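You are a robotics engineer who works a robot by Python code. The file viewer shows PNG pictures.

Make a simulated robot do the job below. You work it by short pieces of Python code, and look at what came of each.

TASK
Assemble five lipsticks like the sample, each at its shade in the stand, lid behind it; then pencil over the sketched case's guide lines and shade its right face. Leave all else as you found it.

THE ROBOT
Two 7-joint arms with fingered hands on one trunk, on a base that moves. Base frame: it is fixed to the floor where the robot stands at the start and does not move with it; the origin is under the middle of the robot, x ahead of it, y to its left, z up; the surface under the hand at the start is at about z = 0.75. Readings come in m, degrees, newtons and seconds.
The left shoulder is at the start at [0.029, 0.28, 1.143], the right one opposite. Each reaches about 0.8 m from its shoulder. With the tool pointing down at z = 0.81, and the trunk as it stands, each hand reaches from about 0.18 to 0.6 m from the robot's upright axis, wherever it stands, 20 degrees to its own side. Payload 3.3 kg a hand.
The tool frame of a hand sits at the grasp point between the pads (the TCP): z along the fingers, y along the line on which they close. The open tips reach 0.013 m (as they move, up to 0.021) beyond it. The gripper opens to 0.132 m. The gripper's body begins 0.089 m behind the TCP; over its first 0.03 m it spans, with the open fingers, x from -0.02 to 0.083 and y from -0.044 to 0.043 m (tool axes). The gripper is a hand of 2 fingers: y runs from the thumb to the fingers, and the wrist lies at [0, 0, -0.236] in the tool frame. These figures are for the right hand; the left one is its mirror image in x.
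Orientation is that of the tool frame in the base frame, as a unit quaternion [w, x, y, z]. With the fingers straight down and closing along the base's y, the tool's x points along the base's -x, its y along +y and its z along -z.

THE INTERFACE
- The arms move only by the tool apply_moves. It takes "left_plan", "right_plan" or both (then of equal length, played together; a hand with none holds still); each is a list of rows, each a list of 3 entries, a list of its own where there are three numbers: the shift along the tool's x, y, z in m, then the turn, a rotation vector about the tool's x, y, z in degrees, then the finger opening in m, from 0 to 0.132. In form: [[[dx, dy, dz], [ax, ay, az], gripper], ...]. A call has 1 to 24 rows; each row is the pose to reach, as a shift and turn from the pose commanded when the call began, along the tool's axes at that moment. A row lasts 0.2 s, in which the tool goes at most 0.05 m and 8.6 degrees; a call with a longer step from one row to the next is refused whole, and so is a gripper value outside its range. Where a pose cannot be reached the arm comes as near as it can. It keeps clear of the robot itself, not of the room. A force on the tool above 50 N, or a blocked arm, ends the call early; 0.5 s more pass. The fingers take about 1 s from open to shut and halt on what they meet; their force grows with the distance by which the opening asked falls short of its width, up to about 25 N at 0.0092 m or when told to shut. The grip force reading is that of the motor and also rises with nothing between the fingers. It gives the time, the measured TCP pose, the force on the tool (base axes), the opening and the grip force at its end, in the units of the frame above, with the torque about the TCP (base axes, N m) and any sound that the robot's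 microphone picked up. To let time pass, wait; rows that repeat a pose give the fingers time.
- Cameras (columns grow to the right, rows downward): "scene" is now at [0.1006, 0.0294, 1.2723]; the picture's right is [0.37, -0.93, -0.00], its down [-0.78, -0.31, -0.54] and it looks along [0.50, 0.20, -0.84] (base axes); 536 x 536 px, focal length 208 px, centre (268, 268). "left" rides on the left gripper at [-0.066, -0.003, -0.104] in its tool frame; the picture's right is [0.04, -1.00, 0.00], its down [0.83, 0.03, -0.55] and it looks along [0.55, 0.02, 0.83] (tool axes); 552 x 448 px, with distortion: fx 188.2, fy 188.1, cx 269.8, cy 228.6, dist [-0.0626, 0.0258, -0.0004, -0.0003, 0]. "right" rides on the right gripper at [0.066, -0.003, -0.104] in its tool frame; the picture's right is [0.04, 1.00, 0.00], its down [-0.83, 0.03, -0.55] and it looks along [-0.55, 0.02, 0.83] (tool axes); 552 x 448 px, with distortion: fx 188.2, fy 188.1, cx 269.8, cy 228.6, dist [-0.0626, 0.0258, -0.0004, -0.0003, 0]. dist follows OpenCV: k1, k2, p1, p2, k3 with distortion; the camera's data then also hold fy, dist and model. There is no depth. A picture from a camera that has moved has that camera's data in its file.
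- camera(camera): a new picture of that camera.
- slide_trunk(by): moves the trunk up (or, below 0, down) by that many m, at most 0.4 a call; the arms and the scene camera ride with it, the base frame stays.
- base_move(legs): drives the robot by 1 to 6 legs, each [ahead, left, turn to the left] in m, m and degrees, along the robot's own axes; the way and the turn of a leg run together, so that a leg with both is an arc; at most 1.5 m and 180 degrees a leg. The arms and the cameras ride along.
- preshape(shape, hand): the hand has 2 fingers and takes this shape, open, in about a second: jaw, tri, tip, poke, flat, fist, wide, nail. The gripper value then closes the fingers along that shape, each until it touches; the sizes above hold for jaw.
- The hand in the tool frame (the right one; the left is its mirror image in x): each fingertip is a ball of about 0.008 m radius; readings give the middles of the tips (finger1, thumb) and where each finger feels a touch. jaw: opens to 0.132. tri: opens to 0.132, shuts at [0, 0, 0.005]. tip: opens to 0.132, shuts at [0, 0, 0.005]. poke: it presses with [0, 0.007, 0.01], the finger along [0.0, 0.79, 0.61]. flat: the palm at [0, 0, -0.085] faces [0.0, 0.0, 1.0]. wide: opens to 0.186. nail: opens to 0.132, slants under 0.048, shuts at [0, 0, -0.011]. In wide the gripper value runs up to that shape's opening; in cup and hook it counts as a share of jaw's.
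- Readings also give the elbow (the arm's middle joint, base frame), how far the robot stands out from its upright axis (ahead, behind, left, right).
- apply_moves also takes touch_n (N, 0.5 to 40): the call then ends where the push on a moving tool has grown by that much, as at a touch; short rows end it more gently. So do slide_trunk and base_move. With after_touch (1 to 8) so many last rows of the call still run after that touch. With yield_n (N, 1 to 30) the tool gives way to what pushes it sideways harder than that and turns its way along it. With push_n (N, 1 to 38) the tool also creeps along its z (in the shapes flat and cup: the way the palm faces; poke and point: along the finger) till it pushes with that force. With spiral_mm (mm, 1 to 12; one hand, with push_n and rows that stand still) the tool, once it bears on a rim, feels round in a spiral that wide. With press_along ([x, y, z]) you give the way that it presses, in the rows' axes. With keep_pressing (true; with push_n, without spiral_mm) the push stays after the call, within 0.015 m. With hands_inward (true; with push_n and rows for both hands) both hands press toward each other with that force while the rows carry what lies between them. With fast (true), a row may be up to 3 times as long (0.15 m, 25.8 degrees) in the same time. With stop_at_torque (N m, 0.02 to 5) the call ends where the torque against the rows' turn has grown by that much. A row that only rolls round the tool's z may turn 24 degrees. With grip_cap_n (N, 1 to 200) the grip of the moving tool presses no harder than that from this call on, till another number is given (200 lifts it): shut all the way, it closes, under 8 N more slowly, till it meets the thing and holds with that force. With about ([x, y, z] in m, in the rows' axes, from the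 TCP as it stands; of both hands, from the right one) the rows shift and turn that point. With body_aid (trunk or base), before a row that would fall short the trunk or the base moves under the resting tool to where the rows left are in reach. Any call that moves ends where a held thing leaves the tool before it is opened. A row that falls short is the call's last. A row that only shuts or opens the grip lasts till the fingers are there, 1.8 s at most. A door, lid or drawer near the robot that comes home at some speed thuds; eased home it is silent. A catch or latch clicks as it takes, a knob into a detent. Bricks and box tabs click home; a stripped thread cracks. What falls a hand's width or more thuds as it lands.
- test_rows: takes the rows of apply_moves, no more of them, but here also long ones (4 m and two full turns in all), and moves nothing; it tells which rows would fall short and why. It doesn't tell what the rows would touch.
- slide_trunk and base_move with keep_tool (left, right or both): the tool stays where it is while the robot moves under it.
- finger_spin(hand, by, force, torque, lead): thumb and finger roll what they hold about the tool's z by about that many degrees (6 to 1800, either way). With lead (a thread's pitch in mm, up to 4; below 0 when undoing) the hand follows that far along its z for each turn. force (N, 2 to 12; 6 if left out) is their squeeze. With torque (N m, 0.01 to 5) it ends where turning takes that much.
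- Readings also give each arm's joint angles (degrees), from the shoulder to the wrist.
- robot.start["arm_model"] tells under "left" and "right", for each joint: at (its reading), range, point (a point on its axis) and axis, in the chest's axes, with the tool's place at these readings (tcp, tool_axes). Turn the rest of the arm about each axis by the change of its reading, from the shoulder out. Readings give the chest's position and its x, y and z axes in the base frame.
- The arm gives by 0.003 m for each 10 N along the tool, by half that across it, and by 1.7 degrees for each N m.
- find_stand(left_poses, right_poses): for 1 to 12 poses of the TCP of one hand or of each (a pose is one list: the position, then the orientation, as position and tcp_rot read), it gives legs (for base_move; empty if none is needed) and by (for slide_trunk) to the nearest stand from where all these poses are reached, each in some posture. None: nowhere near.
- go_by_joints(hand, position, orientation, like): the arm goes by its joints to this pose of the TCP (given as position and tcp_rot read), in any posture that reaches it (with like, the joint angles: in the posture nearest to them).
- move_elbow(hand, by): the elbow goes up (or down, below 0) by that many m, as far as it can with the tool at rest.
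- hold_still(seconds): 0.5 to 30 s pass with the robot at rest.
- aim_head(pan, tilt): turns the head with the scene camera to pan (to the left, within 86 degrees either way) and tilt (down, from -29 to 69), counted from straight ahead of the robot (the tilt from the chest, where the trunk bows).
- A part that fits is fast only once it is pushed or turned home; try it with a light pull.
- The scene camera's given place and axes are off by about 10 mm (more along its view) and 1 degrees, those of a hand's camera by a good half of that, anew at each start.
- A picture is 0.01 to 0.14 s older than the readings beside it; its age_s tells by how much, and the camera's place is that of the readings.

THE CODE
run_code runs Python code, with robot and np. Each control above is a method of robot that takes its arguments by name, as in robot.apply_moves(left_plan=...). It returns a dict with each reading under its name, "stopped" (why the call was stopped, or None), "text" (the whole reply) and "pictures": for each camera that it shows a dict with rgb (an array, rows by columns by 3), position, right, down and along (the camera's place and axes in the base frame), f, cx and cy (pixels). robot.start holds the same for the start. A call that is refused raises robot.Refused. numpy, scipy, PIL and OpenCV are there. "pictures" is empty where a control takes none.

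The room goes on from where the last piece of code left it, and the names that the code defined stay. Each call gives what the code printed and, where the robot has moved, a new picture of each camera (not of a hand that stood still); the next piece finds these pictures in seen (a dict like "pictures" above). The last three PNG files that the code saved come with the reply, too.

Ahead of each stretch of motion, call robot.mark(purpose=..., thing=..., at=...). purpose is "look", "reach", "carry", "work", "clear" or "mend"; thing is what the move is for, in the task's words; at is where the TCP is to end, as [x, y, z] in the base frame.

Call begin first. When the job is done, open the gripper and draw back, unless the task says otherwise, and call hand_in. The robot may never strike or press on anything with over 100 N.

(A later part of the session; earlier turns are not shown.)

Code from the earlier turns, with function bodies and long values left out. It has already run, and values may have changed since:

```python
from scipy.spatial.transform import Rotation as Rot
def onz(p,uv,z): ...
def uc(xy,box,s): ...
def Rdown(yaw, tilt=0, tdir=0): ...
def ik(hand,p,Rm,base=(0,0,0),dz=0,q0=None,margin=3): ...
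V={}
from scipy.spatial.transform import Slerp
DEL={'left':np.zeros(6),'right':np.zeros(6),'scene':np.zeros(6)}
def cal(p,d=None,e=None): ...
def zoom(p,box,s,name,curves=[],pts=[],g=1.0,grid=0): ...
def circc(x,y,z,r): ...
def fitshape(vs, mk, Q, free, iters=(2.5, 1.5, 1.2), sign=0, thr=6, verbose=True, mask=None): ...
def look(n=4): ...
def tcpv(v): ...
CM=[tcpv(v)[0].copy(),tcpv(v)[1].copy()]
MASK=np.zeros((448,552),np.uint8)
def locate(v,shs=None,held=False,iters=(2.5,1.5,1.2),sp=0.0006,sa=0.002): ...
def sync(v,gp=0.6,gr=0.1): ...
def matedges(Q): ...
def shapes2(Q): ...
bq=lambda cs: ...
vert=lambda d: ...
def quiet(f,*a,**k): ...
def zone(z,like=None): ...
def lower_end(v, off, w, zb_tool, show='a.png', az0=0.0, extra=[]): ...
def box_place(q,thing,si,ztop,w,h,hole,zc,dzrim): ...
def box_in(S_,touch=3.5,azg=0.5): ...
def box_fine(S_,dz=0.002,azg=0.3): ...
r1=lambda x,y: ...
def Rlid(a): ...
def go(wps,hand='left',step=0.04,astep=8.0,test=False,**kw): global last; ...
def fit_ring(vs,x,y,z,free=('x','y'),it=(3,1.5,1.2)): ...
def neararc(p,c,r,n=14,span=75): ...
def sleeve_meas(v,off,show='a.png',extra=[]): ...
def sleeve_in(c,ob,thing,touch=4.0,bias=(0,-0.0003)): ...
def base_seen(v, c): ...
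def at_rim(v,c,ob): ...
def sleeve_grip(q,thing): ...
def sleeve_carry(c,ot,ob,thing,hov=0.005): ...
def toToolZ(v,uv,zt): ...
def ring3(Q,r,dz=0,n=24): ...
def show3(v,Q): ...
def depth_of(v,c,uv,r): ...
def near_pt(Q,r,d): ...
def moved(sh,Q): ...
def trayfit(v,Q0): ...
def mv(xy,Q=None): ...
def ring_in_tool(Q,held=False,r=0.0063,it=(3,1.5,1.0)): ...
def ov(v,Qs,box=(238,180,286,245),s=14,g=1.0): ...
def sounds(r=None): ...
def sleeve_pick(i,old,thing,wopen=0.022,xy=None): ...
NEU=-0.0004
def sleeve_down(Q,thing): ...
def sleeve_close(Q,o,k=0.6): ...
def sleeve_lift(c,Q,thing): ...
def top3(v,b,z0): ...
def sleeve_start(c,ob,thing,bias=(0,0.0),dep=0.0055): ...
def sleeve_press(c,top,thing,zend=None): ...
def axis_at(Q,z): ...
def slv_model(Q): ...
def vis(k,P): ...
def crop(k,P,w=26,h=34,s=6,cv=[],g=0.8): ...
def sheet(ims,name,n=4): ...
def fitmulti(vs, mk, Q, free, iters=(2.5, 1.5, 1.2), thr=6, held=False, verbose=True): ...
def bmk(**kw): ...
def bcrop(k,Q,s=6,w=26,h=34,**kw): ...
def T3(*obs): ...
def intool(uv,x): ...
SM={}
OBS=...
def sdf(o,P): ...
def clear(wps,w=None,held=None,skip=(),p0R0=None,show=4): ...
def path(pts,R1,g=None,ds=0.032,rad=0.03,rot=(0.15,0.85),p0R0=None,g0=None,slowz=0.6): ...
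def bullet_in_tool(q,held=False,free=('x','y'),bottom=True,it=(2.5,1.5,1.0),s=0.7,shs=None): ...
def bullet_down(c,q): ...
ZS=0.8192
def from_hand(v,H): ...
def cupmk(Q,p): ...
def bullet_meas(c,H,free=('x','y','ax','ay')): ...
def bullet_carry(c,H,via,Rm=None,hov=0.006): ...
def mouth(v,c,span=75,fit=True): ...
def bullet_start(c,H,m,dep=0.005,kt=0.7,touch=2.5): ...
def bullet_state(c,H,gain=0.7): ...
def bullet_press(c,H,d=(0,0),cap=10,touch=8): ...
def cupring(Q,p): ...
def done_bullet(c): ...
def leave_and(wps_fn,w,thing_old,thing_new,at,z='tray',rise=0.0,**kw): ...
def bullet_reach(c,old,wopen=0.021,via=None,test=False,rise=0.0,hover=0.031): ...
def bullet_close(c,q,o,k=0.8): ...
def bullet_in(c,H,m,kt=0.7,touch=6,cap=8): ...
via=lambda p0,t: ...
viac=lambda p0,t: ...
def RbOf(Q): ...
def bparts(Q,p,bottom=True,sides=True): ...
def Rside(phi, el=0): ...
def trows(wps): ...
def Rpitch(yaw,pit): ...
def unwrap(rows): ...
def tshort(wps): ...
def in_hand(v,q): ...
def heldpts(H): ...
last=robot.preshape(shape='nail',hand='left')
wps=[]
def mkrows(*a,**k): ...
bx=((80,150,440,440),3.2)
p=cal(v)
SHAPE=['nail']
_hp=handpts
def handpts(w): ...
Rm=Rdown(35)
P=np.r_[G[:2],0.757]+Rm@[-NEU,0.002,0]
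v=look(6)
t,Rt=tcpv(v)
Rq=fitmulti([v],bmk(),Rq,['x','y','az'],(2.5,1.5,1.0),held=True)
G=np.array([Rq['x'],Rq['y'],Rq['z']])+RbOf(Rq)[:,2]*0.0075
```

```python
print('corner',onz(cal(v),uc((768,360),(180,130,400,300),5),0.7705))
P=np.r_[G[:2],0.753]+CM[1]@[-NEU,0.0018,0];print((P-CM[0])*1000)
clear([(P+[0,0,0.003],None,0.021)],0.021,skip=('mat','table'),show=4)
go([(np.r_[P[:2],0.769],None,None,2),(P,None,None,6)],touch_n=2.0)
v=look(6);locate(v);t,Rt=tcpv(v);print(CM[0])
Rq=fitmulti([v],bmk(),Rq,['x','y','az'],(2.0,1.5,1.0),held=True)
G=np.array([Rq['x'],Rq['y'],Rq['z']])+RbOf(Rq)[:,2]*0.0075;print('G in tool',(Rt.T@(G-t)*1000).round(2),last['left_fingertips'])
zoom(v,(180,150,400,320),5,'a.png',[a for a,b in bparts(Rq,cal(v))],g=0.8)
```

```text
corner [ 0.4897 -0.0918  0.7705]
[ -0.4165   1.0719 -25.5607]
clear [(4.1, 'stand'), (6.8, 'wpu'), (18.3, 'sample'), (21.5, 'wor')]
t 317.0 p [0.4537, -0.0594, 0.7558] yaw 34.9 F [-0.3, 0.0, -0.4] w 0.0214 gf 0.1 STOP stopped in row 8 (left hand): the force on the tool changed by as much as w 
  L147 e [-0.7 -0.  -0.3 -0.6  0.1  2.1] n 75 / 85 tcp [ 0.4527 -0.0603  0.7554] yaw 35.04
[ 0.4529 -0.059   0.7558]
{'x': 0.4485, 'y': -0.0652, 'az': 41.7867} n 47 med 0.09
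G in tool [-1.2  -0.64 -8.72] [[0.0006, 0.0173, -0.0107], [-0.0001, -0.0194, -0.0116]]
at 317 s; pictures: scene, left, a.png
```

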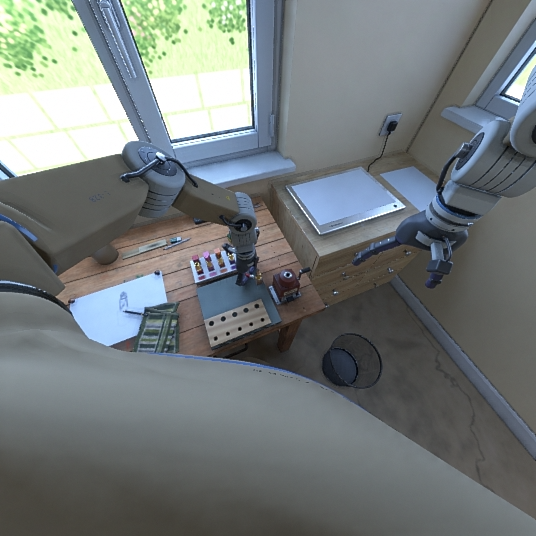

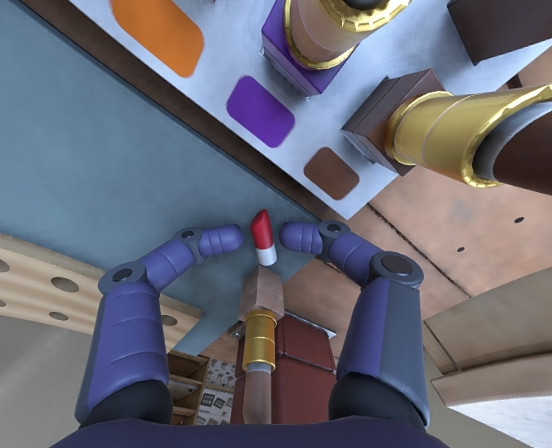

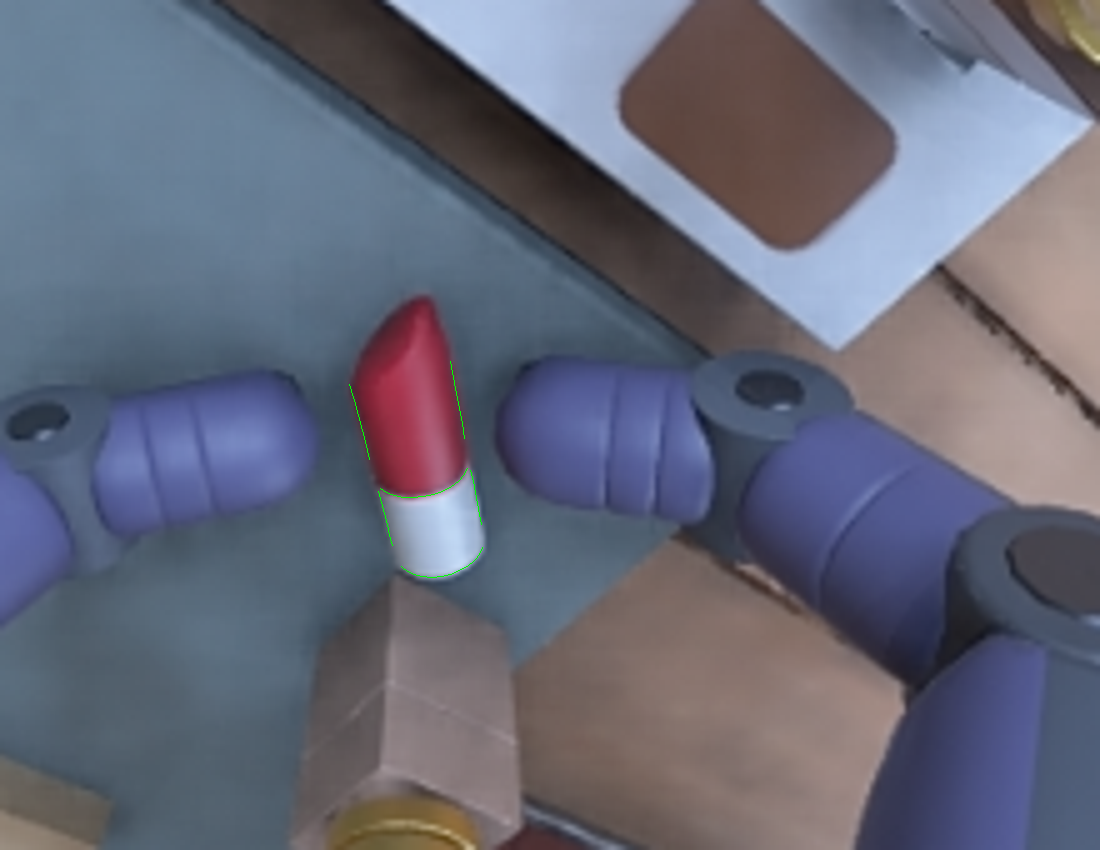

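```python
go([(None,None,None,2),(None,None,0.0),(None,None,0.0)],push_n=3,grip_cap_n=5)
v=look(6);locate(v);t,Rt=tcpv(v);print(CM[0],last['left_fingertips'])
Rq2=fitmulti([v],cupmk,Rq,['x','y','az'],(3,2.0,1.5,1.0),held=True)
G=np.array([Rq2['x'],Rq2['y'],Rq2['z']])+RbOf(Rq2)[:,2]*0.0075;print('G in tool',(Rt.T@(G-t)*1000).round(2))
zoom(v,(225,195,305,280),11,'a.png',[a for a,b in bparts(Rq2,cal(v))],g=0.8)
```

```text
t 318.3 p [0.454, -0.0593, 0.7558] yaw 34.9 F [-0.8, 0.4, 4.9] w 0.0096 gf 4.1  [[0.0011, 0.01, -0.0044], [0.0002, -0.0086, -0.0072]]
  L148 e [-0.8  0.2 -0.3 -0.4  0.1  2.1] n 76 / 87 tcp [ 0.453  -0.06    0.7554] yaw 35.05
[ 0.4529 -0.059   0.7558] [[-0.0007, 0.0119, -0.0107], [0.0004, -0.0132, -0.0107]]
{'x': 0.448, 'y': -0.0647, 'az': 39.8222} n 35 med 0.07
G in tool [-0.67 -0.34 -8.7 ]
at 318 s; pictures: scene, left, a.png
```

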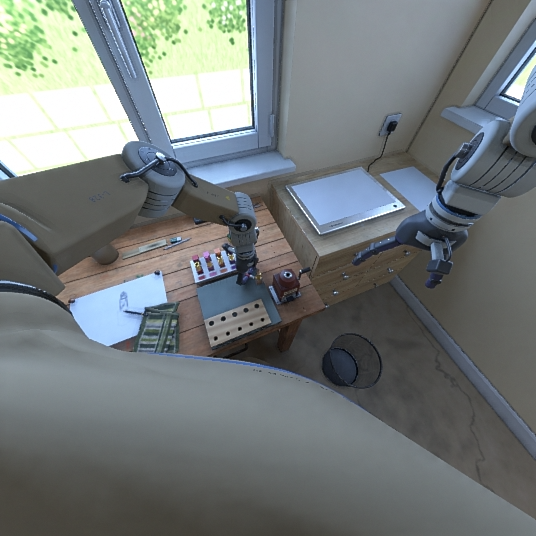

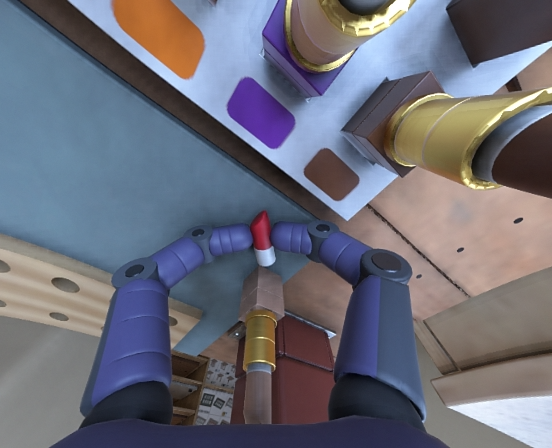

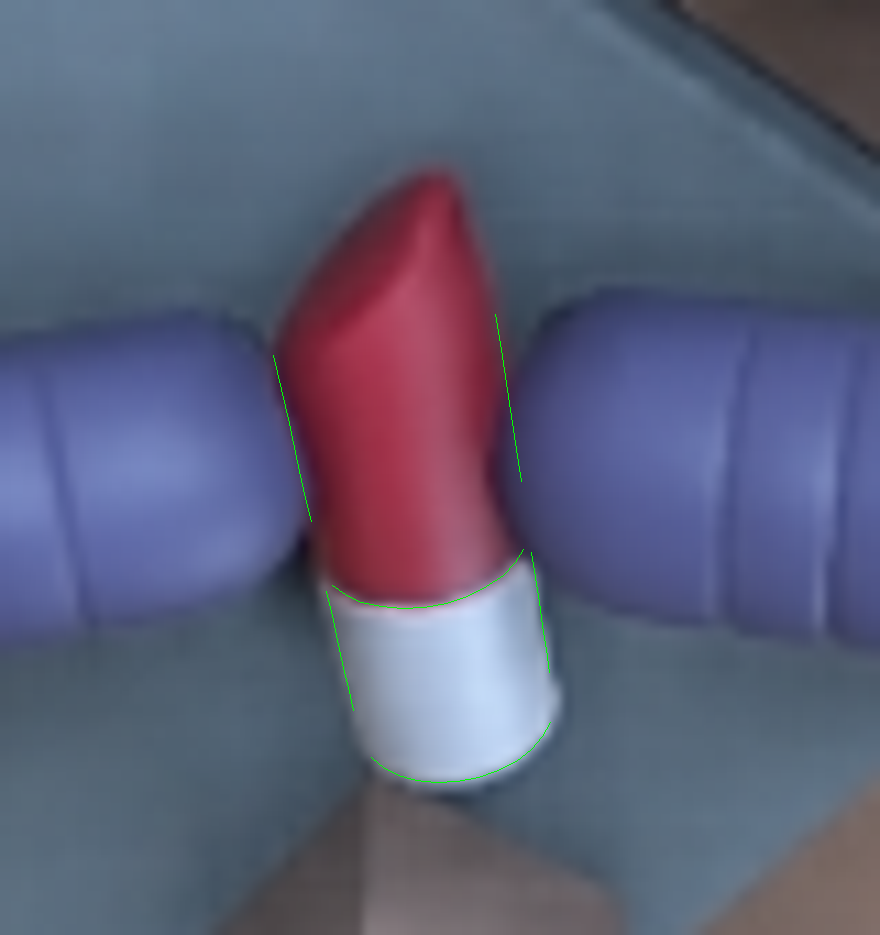

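```python
CM[0]=np.array([0.4530,-0.0596,0.7540])
robot.mark(purpose='carry',thing='red bullet',at=[0.542,0.08,0.831])
go([(CM[0]+[0,0,0.012],None,0.0,3),(None,None,0.0,2)])
v=look(6);locate(v);sync(v,0.7);t,Rt=tcpv(v);print(last['left_fingertips'])
Rq3=dict(Rq2);Rq3['z']+=t[2]-0.7554;Rq3['x']+=t[0]-0.453;Rq3['y']+=t[1]+0.06
Rq3=fitmulti([v],cupmk,Rq3,['x','y','az'],(3,2.0,1.5,1.0),held=True)
H=in_hand(v,Rq3);print(H)
sheet([zoom(k,(235,200,295,275),11,None,g=0.8) for k in ('L148',v)],'a.png')
```

```text
t 319.4 p [0.4525, -0.0602, 0.7634] yaw 35.2 F [0.4, 0.1, -0.2] w 0.0086 gf 5.1  [[0.0002, 0.0054, -0.0106], [0.0007, -0.0065, -0.0113]]
  L149 e [-0.3 -0.4  0.9  0.1  2.4  0.1] n 82 / 93 tcp [ 0.4521 -0.0602  0.7656] yaw 35.03
  off from commanded [-0.88 -0.55 -0.43] [-0.12  0.1   0.04]
[[-0.0006, 0.0108, -0.011], [0.0002, -0.0131, -0.0123]]
{'x': 0.4468, 'y': -0.0652, 'az': 38.7234} n 34 med 0.14
{'c': array([ 0.0073, -0.0011, -0.0087]), 'a': array([-0.9979,  0.0644, -0.0032])}
at 319 s; pictures: scene, left, a.png
```

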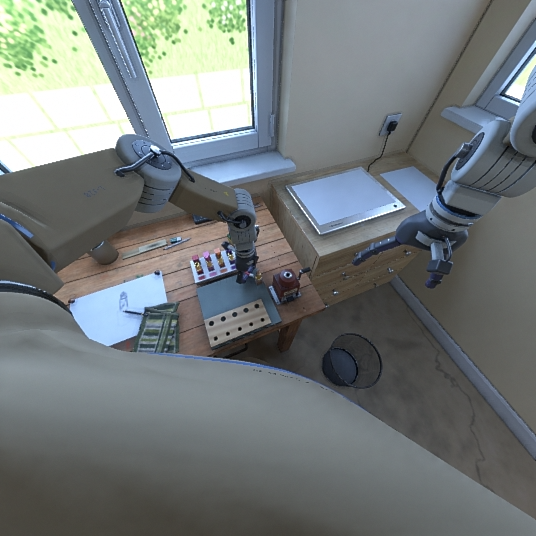

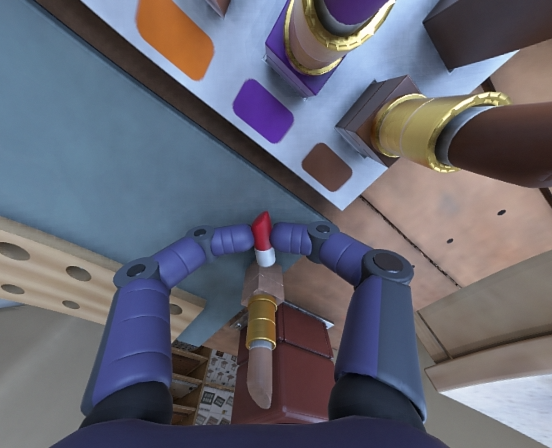

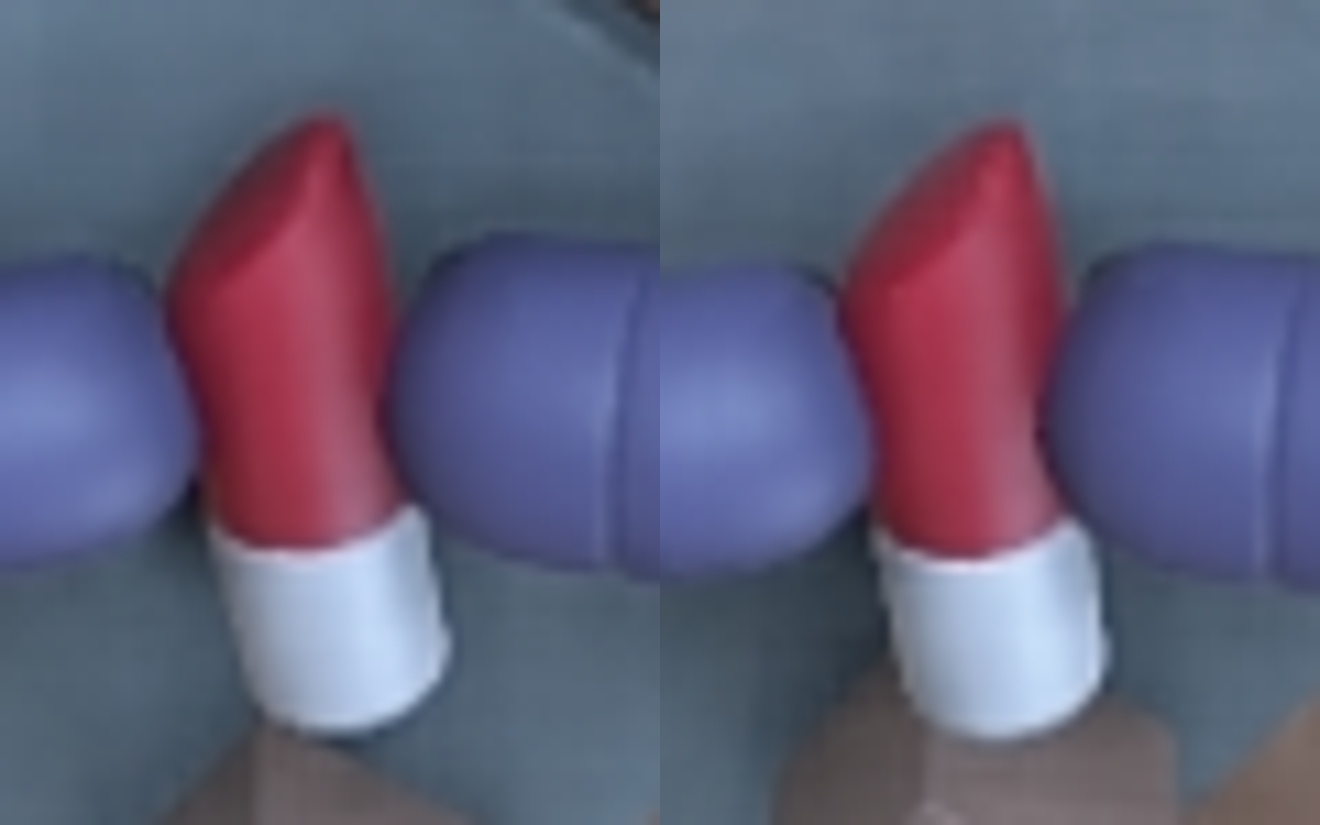

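```python
H['c'][2]=-0.0100
from scipy.interpolate import PchipInterpolator as PC
def Rfix(Rm,H):
    a=Rm@H['a'];rv=np.cross(a,[0,0,1]);return Rot.from_rotvec(rv/np.linalg.norm(rv)*np.arcsin(np.linalg.norm(rv))).as_matrix()@Rm
def swing(phi,s0,mid,n,ypow=1.0):
    Rf=Rfix(Rside(phi),H);ob=H['c']-H['a']*0.0131;end=np.array([SM['re']['x'],SM['re']['y'],ZS+0.016])-Rf@ob
    K=np.array([CM[0],CM[0]+[-0.003,0.01,0.035],mid[0],mid[1],end]);f=PC([0,0.1,0.45,0.75,1],K);out=[]
    dR=Rot.from_matrix(Rside(phi).T@Rf).as_rotvec()
    for s in np.linspace(0,1,n+1)[1:]:
        u=np.clip((s-0.1)/0.9,0,1);y=35+(360+phi-35)*(1-(1-u)**ypow);pt=90*np.clip((s-s0)/(1-s0),0,1)
        out.append((f(s),Rpitch(y,pt)@Rot.from_rotvec(dR*pt/90).as_matrix(),0.0))
    return out
for phi in (-80,-60,-40):
    for s0,yp in ((0.55,1.0),(0.55,1.5),(0.65,1.5),(0.4,1.5)):
        w=swing(phi,s0,((0.44,0.01,0.835),(0.47,0.06,0.865)),20,yp);w=w+[(w[-1][0]-[0,0,0.027],None,0.0)]
        print(phi,s0,yp,tshort(w)[:120])
```

```text
-80 0.55 1.0 every row is in reach
-80 0.55 1.5 every row is in reach
-80 0.65 1.5 every row is in reach
-80 0.4 1.5 every row is in reach
-60 0.55 1.0 every row is in reach
-60 0.55 1.5 every row is in reach
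-60 0.65 1.5 every row is in reach
-60 0.4 1.5 every row is in reach
-40 0.55 1.0 every row is in reach
-40 0.55 1.5 every row is in reach
-40 0.65 1.5 every row is in reach
-40 0.4 1.5 every row is in reach
at 319 s; pictures: scene
```

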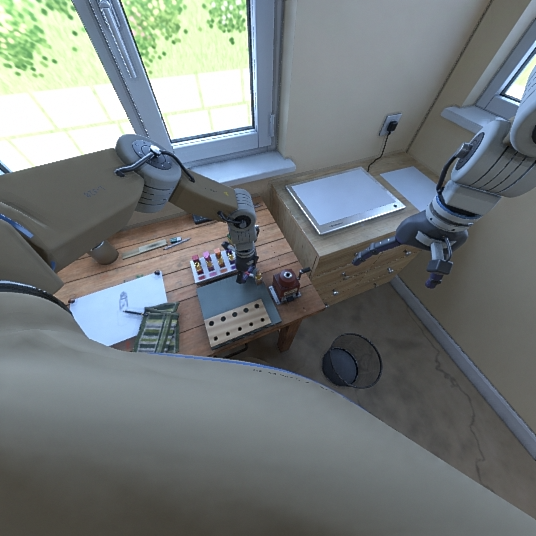

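```python
ps=cal(V['S_r'])
print([onz(ps,u,0.76).round(3) for u in [(145,306),(177,302),(180,352),(133,352)]],[onz(ps,u,0.757).round(3) for u in [(122,311),(143,314)]])
OBS['cloth']=('b',0.37,0.27,0.10,0.075,0,0.775)
def even(w,step=8.3,ds=0.03):
    Pp=np.array([CM[0]]+[a[0] for a in w]);Rs=Rot.from_matrix([CM[1]]+[a[1] for a in w])
    c=np.r_[0,np.cumsum(np.maximum(np.degrees((Rs[:-1].inv()*Rs[1:]).magnitude())/step,np.linalg.norm(np.diff(Pp,axis=0),axis=1)/ds))]
    n=int(np.ceil(c[-1]));cs=np.linspace(0,c[-1],n+1)[1:];cs[-1]=c[-1];sl=Slerp(c,Rs)
    return [(np.array([np.interp(x,c,Pp[:,k]) for k in range(3)]),sl(x).as_matrix(),w[0][2]) for x in cs]
PHI=-82
w=even(swing(PHI,0.55,((0.44,0.01,0.835),(0.47,0.06,0.865)),200,1.4),ds=0.012);print(len(w))
clear(w+[(w[-1][0]-[0,0,0.026],None,0.0)],0.0086,held=heldpts(H),skip=('sre',),show=7)
print(tshort(w[1::2]+[(w[-1][0]-[0,0,0.028],w[-1][1],0.0)]))
qq=np.array(last['left_joint angles'],float)
for i,a in enumerate(w):
    qq,e=ik('left',a[0],a[1],(0,0.09,-48),0.13,qq)
    if i%4==3 or i==len(w)-1: print(i,a[0].round(3),qq.round(0),round(e,1))
```

```text
[array([0.5  , 0.295, 0.76 ]), array([0.468, 0.196, 0.76 ]), array([0.305, 0.224, 0.76 ]), array([0.366, 0.349, 0.76 ])] [array([0.517, 0.367, 0.757]), array([0.476, 0.306, 0.757])]
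38
clear [(8.2, 'sampleB'), (9.6, 'mat'), (12.8, 'stand'), (14.2, 'sampleS'), (15.4, 'wpu'), (15.7, 'l9'), (16.2, 'cloth')]
every row is in reach
3 [ 0.449 -0.048  0.804] [  85.   23. -121.   82.  -56.   -2.  -30.] 0.0
7 [ 0.446 -0.034  0.815] [  83.   28. -114.   87.  -61.   -6.    2.] 0.0
11 [ 0.443 -0.018  0.823] [  81.   32. -108.   92.  -66.  -10.   34.] 0.0
15 [0.44  0.001 0.83 ] [  79.   36. -103.   97.  -70.  -13.   67.] 0.0
19 [0.441 0.019 0.841] [ 74.  41. -94. 101. -77. -17.  99.] 0.0
23 [0.45  0.038 0.854] [ 71.  51. -88. 100. -74.  -6. 115.] 0.0
27 [0.463 0.055 0.864] [ 60.  68. -81.  98. -54.  12. 120.] 0.0
31 [0.483 0.066 0.865] [ 36.  79. -82.  97.  -9.  26. 132.] 0.0
35 [0.521 0.076 0.86 ] [  7.  65. -74.  76.  45.  37. 152.] 0.0
37 [0.544 0.078 0.856] [  0.  47. -54.  52.  52.  55. 160.] 0.0
at 319 s; pictures: scene
```

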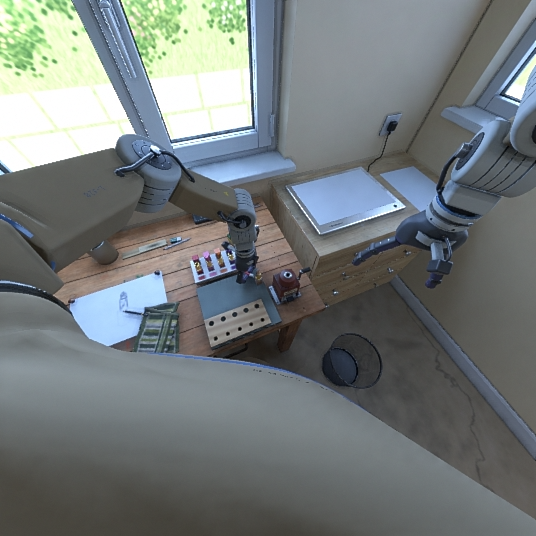

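```python
SW=w
go(SW[:20],astep=8.6);print(last['left_joint angles'])
v=look(4)
sheet([zoom(k,(235,200,295,275),11,None,g=0.8) for k in ('L149',v)],'a.png')
go(SW[20:]+[(SW[-1][0]-[0,0,0.028],None,0.0)],astep=8.6,test=True)
```

```text
t 323.8 p [0.4421, 0.0211, 0.841] yaw 171.6 F [-1.0, -0.2, 0.1] w 0.0088 gf 4.6  [[0.0005, 0.0053, -0.0095], [0.0007, -0.0058, -0.012]]
[74.6, 40.2, -99.9, 100.1, -71.7, -15.6, 98.0]
19 ['every row is in reach', 'left fingertips at the last pose, as now bent (base frame): [[0.554, 0.093, 0.828], [0.53, 0.089, 0.826]]']
at 324 s; pictures: scene, left, a.png
```

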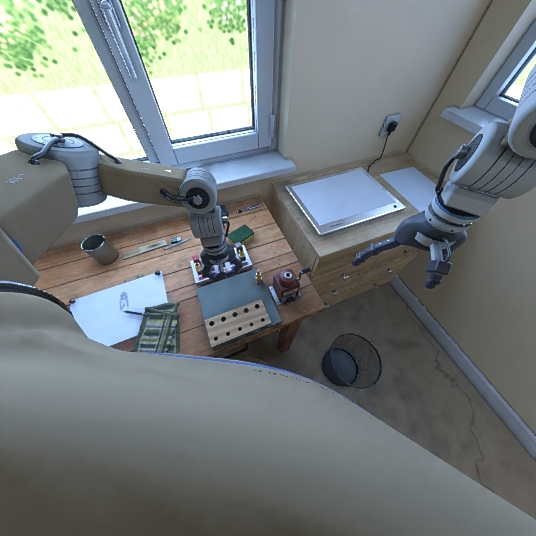

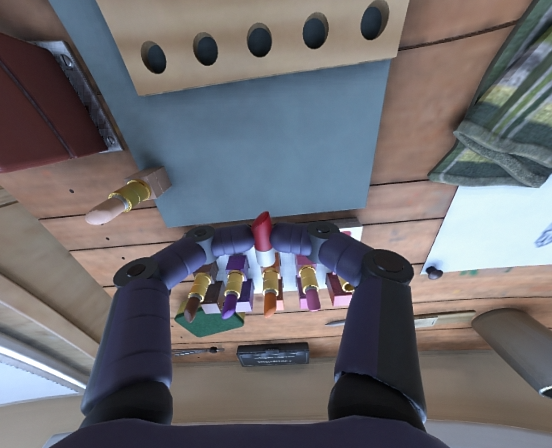

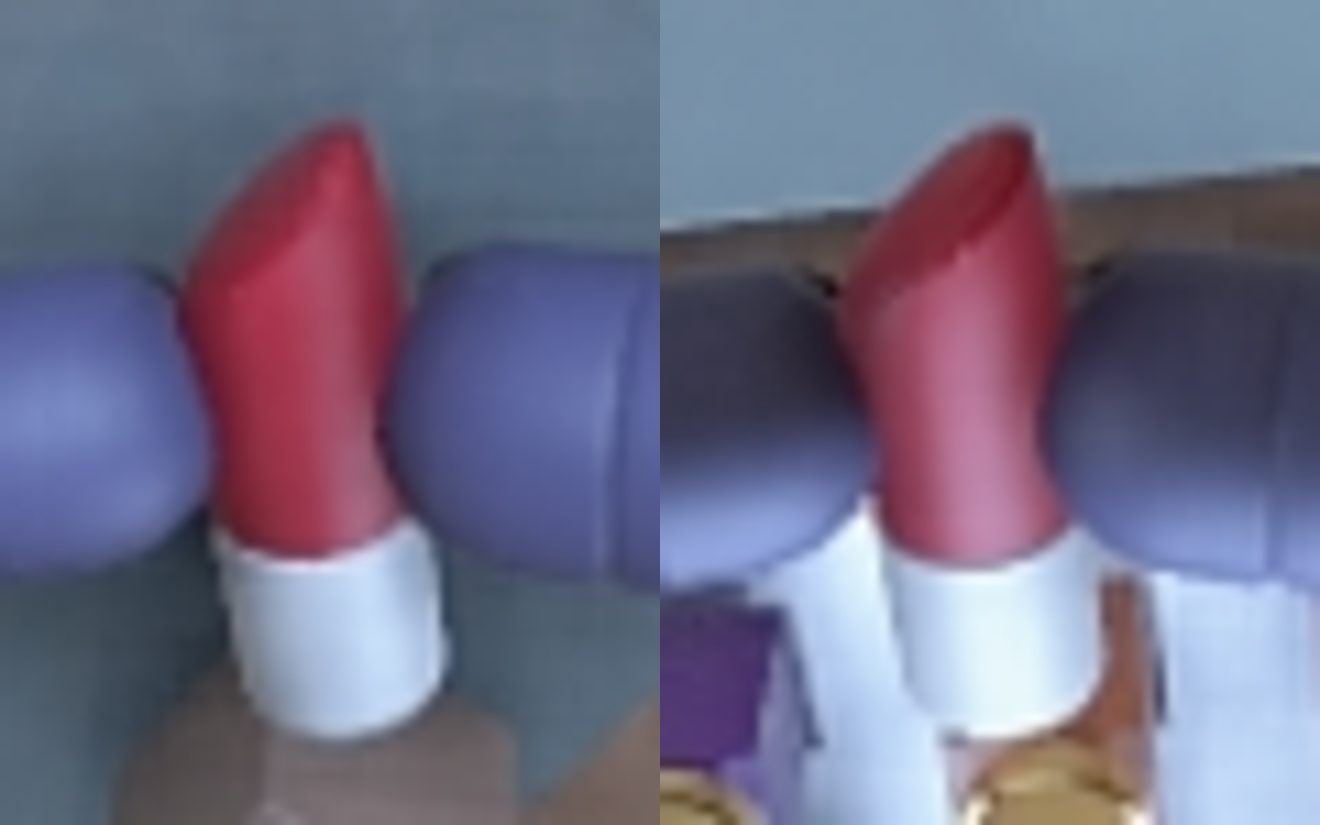

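```python
go(SW[20:],astep=8.6);print(last['left_joint angles'],last['left_elbow'])
v=look(6);locate(v,iters=(4,2.5,1.5,1.2));sync(v,0.6);t,Rt=tcpv(v)
zoom(v,(0,0,552,448),2,'b.png')
q=fitmulti([v],cupmk,from_hand(v,H),['x','y','ax','ay'],(2.5,1.5,1.0),held=True)
crop(v,(q['x'],q['y'],q['z']-0.012),32,45,11,[a for a,b in bparts(q,cal(v))]+[circc(SM['re']['x'],SM['re']['y'],ZS,0.0063)]).save('a.png')
```

```text
t 328.5 p [0.5446, 0.0774, 0.8553] yaw -170.4 F [-0.6, -1.0, 0.5] w 0.0087 gf 4.7  [[-0.0002, 0.0049, -0.0098], [0.0, -0.0055, -0.0106]]
[0.5, 43.5, -53.5, 46.2, 52.6, 57.6, 161.0] [0.37, 0.3761, 1.058]
  L151 e [-0.2 -0.1 -0.  -0.   1.4  0.7] n 97 / 107 tcp [0.5443 0.0775 0.8555] yaw -170.22
  off from commanded [ 0.33 -0.97 -0.12] [-0.08  0.06  0.01]
{'x': 0.5427, 'y': 0.085, 'ax': 1.8263, 'ay': -2.5095} n 32 med 0.07
at 329 s; pictures: scene, left, b.png, a.png
```

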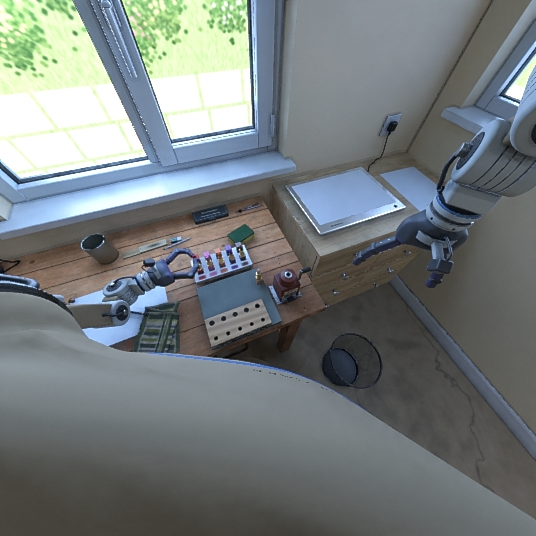

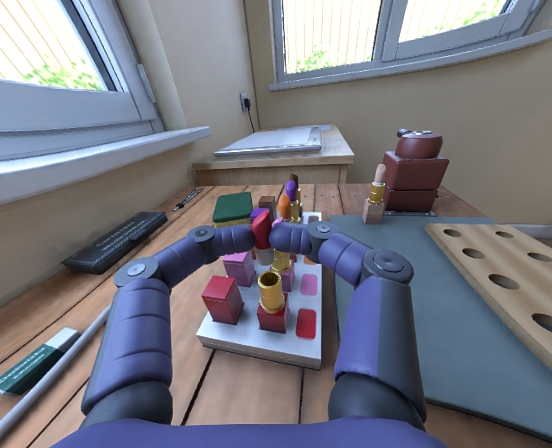

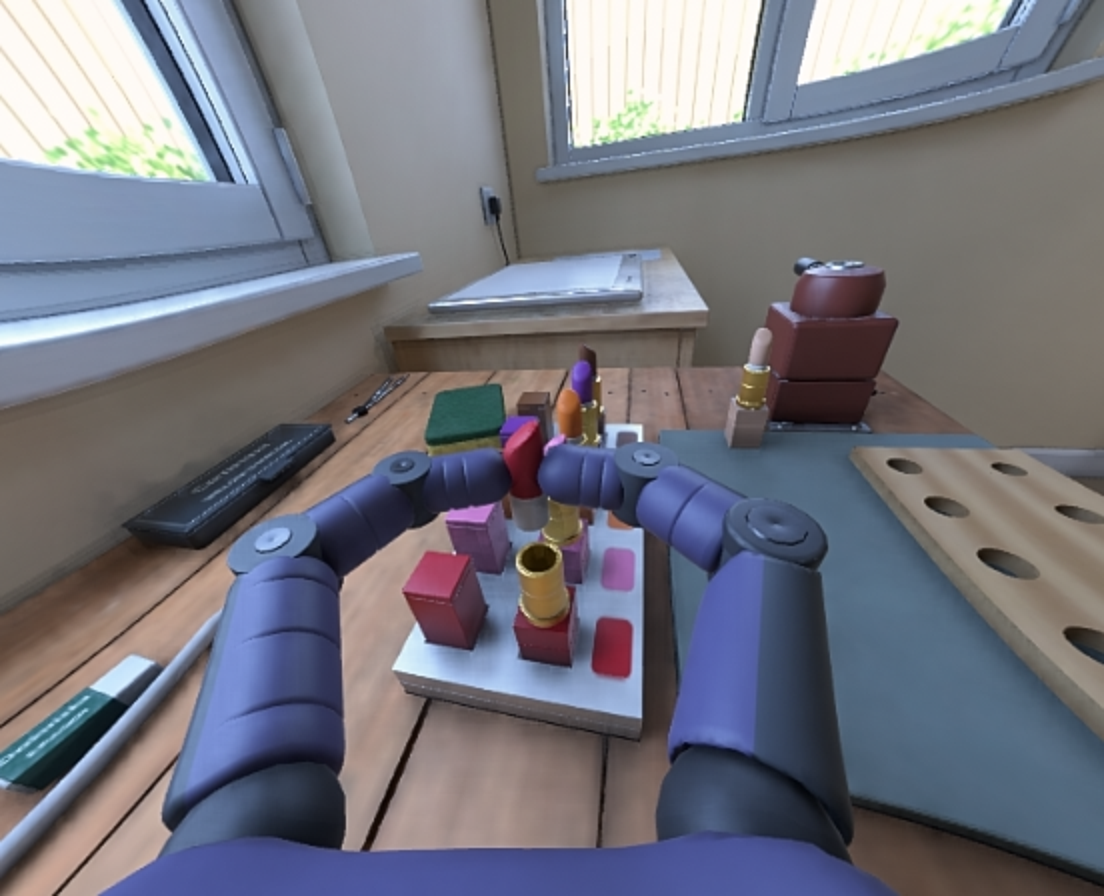

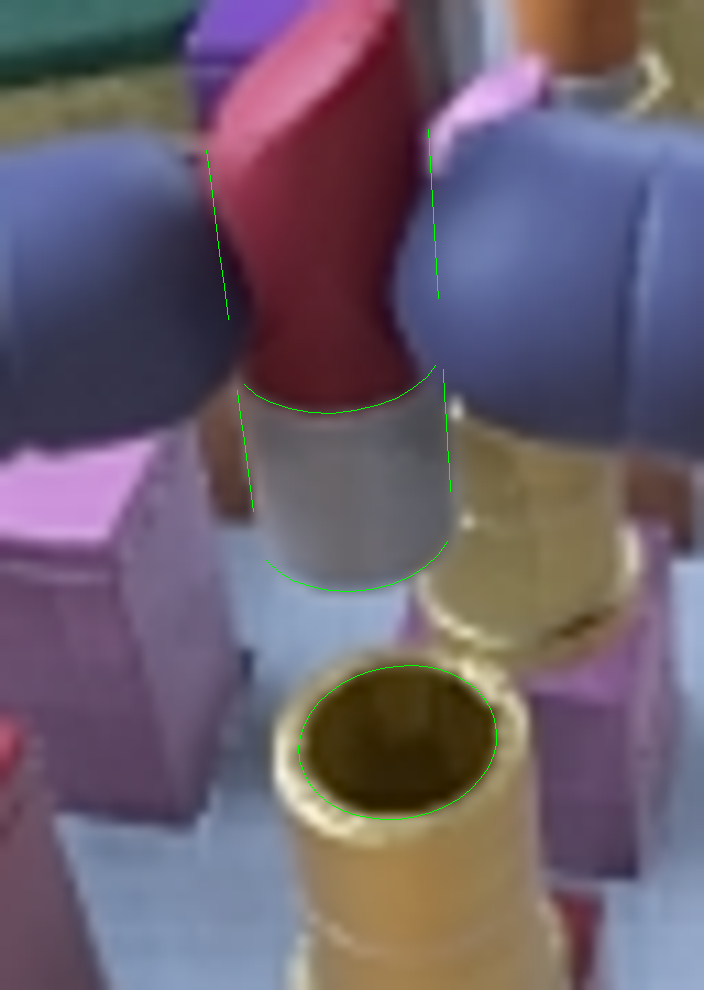

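```python
vv=look(16);locate(vv);t,Rt=tcpv(vv);v=vv
print(last['left_touch'],last['left_fingertips'])
def toolview(k):
    t,Rt=tcpv(k);p=dict(cal(k));R0=Rside(-90)   # re-express the camera in a level tool frame at the origin
    p['position']=R0@(Rt.T@(p['position']-t))
    for a in ('right','down','along'): p[a]=R0@(Rt.T@p[a])
    p.pop('e',None);p['cam']='left0';return p
DEL['left0']=np.zeros(6);R0=Rside(-90)
for k in ('L148','L149','L150',v):
    V['tv']=toolview(k);c=R0@np.array([0.0068,-0.001,-0.0093]);a=R0@H['a']
    q0=dict(x=c[0],y=c[1],z=c[2],ax=-np.degrees(np.arcsin(a[1])),ay=np.degrees(np.arcsin(a[0])),rw=0.0059,rc=0.0059,h=0.0131)
    q1=fitmulti(['tv'],cupmk,q0,['x','z','ax','ay'],(2.5,1.5,1.0),held=True,verbose=False);q2=fitmulti(['tv'],cupmk,q1,['x','y','z','ax','ay'],(1.2,1.0),held=True,verbose=False)
    print(k,[( (R0.T@np.array([q['x'],q['y'],q['z']])*1000).round(2),(R0.T@RbOf(q)[:,2]).round(3)) for q in (q1,q2)])
sheet([zoom(k,(240,205,290,272),9,None,g=0.8) for k in ('L149','L150',v)],'a.png')
m=fitshape([v],lambda Q:[ring3(Q,0.0063)[:2]],dict(SM['re'],z=ZS),['x','y'],(1.5,1.0),sign=1);m2=fitshape([v],lambda Q:[ring3(Q,0.0063)[:2]],m,['x','y','z'],(1.0,),sign=1)
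```

```text
L152 e [-0.2 -0.2 -0.  -0.   1.4  0.7] n 97 / 107 tcp [0.5443 0.0775 0.8555] yaw -170.22
[[-0.0002, 0.0049, -0.0098], [0.0, -0.0055, -0.0106]] [[0.0002, 0.0106, -0.0118], [0.0002, -0.0131, -0.0123]]
L148 [(array([ 6.23, -1.03, -9.3 ]), array([-0.997,  0.081,  0.003])), (array([ 6.94, -0.97, -8.52]), array([-0.996,  0.083,  0.013]))]
L149 [(array([ 6.73, -1.18, -9.3 ]), array([-0.998,  0.06 ,  0.005])), (array([  4.32,  -1.37, -11.95]), array([-0.998,  0.055, -0.029]))]
L150 [(array([ 7.28, -1.28, -9.3 ]), array([-0.998,  0.049, -0.042])), (array([  4.95,  -1.43, -11.85]), array([-0.996,  0.046, -0.072]))]
L152 [(array([ 5.78, -1.15, -9.3 ]), array([-1.   ,  0.012,  0.003])), (array([ 6.41, -1.1 , -8.59]), array([-1.   ,  0.014,  0.011]))]
{'x': 0.542, 'y': 0.0881} n 24 med 0.17
{'x': 0.5422, 'y': 0.0872, 'z': 0.8182} n 24 med 0.13
at 329 s; pictures: a.png
```

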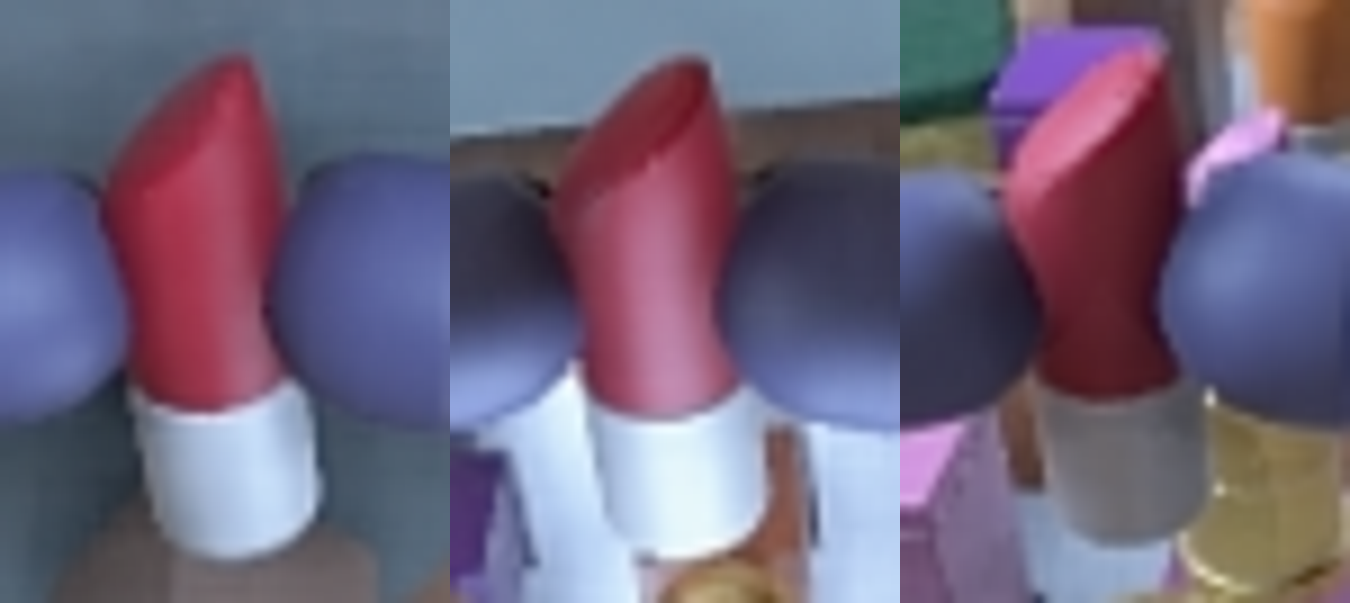

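```python
H=dict(c=np.array([0.0065,-0.0011,-0.0085]),a=np.array([-1,0.014,0.008]));H['a']/=np.linalg.norm(H['a'])
MR_=np.array([0.542,0.0881,ZS]);Rm=Rfix(Rside(PHI),H);ob=H['c']-H['a']*0.0131;pp=MR_-Rm@ob
robot.mark(purpose='carry',thing='red bullet',at=(pp-[0,0,0.0105]).tolist())
go([(pp+[0,0,0.010],Rm,0.0,2),(pp+[0,0,0.004],Rm,0.0,3)])
def red_meas():
    v=look(12);locate(v);t,Rt=tcpv(v)
    q=fitmulti([v],cupmk,from_hand(v,H),['x','y','ax','ay'],(2,1.5,1.0),held=True);q2=fitmulti([v],cupmk,q,['x','y','z','ax','ay'],(1.0,),held=True)
    p=cal(v);m=fitshape([v],lambda Q:[(lambda XT:(XT[0],-XT[1]))(neararc(p,(Q['x'],Q['y'],ZS),0.0063,24,100))],dict(SM['re'],z=ZS),['x','y'],(1.5,1.0),sign=1)
    for qq in (q,q2):
        bot=np.array([qq['x'],qq['y'],qq['z']])-RbOf(qq)[:,2]*0.0131;print('bottom-mouth',((bot-[m['x'],m['y'],ZS])*1000).round(2),'in tool',(in_hand(v,qq)['c']*1000).round(2))
    crop(v,(q['x'],q['y'],q['z']-0.012),28,36,13,[a for a,b in bparts(q,p)]+[circc(m['x'],m['y'],ZS,0.0063)]).save('a.png');return v,q,m
v,q,m=red_meas();sync(v,0.7)
```

```text
t 329.9 p [0.5439, 0.0813, 0.8416] yaw 163.8 F [-0.3, 0.0, -0.1] w 0.0087 gf 5.3  [[0.0, 0.0043, -0.0095], [0.0003, -0.0061, -0.0108]]
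  L153 e [ 0.2 -0.3  0.1  0.1  0.5 -1.5] n 100 / 110 tcp [0.5444 0.0804 0.8427] yaw 163.09
{'x': 0.5422, 'y': 0.0886, 'ax': 0.3449, 'ay': 0.646} n 32 med 0.11
{'x': 0.5426, 'y': 0.0869, 'z': 0.8346, 'ax': 1.5459, 'ay': 0.9821} n 32 med 0.05
{'x': 0.5417, 'y': 0.0882} n 19 med 0.13
bottom-mouth [0.38 0.42 3.83] in tool [ 6.5  -1.13 -8.47]
bottom-mouth [ 0.69 -0.94  2.35] in tool [ 8.   -1.   -6.81]
  off from commanded [ 0.24  0.51 -0.17] [ 0.02 -0.2  -0.02]
at 330 s; pictures: scene, left, a.png
```

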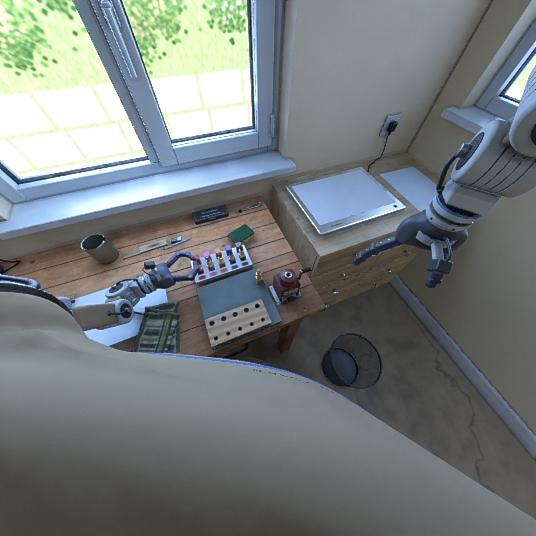

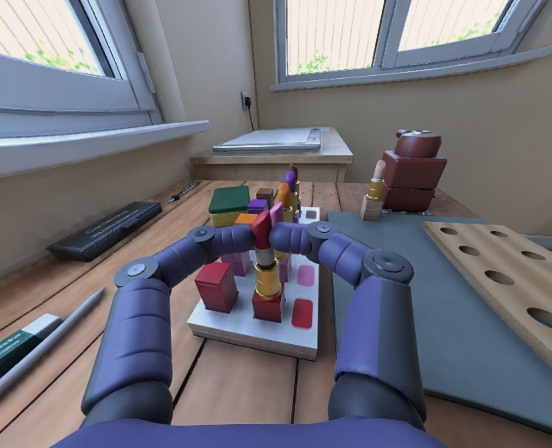

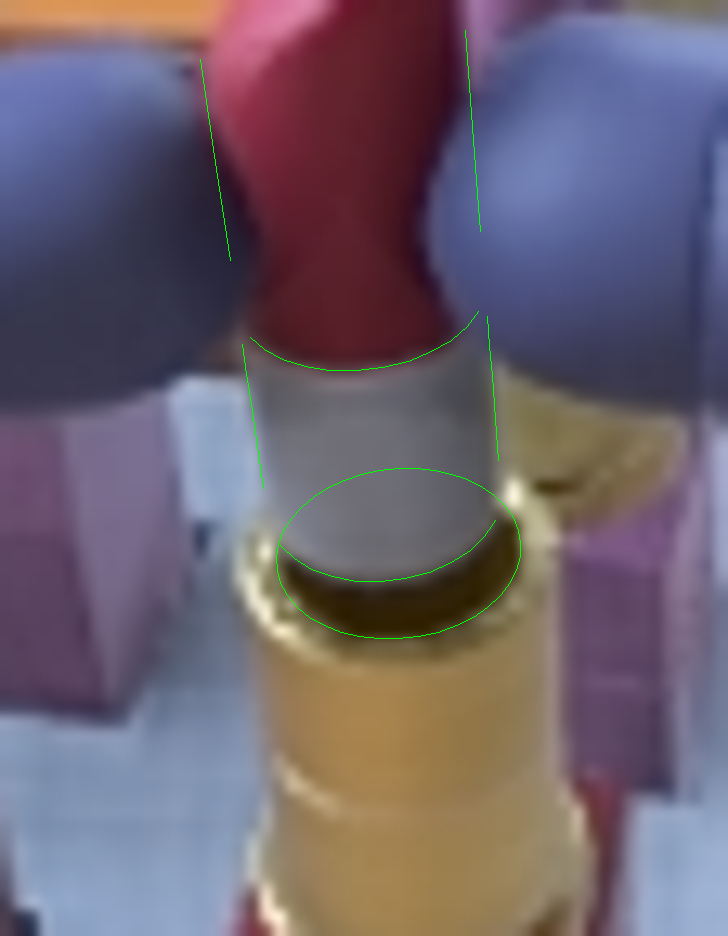

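```python
t,Rt=tcpv(v);pp=np.array([t[0]-0.0005,t[1]-0.0001,0.0]);z0=CM[0][2]
robot.mark(purpose='work',thing='red bullet into its sleeve',at=[pp[0],pp[1],z0-0.014])
go([(pp+[0,0,z0-0.001],None,0.0,1),(pp+[0,0,z0-0.016],None,0.0,8)],touch_n=2.0);print(sounds())
v=look(8);locate(v);t,Rt=tcpv(v);print('nominal depth',ZS-(t+Rt@ob)[2])
crop(v,(0.542,0.088,0.82),28,40,12,[circc(m['x'],m['y'],ZS,0.0063)]).save('a.png')
```

```text
t 332.5 p [0.5455, 0.0787, 0.8295] yaw 163.5 F [-0.6, 0.0, 2.0] w 0.0071 gf 5.0 STOP stopped in row 9 (left hand): the force on the tool changed by as much as w [[-0.0006, 0.0057, -0.0098], [0.0002, -0.0065, -0.0096]]
[]
  L154 e [-0.4  0.7 -0.5  1.3  1.4 -1.7] n 102 / 112 tcp [0.5447 0.0792 0.8285] yaw 169.34
nominal depth 0.01037123374769
at 332 s; pictures: scene, left, a.png
```

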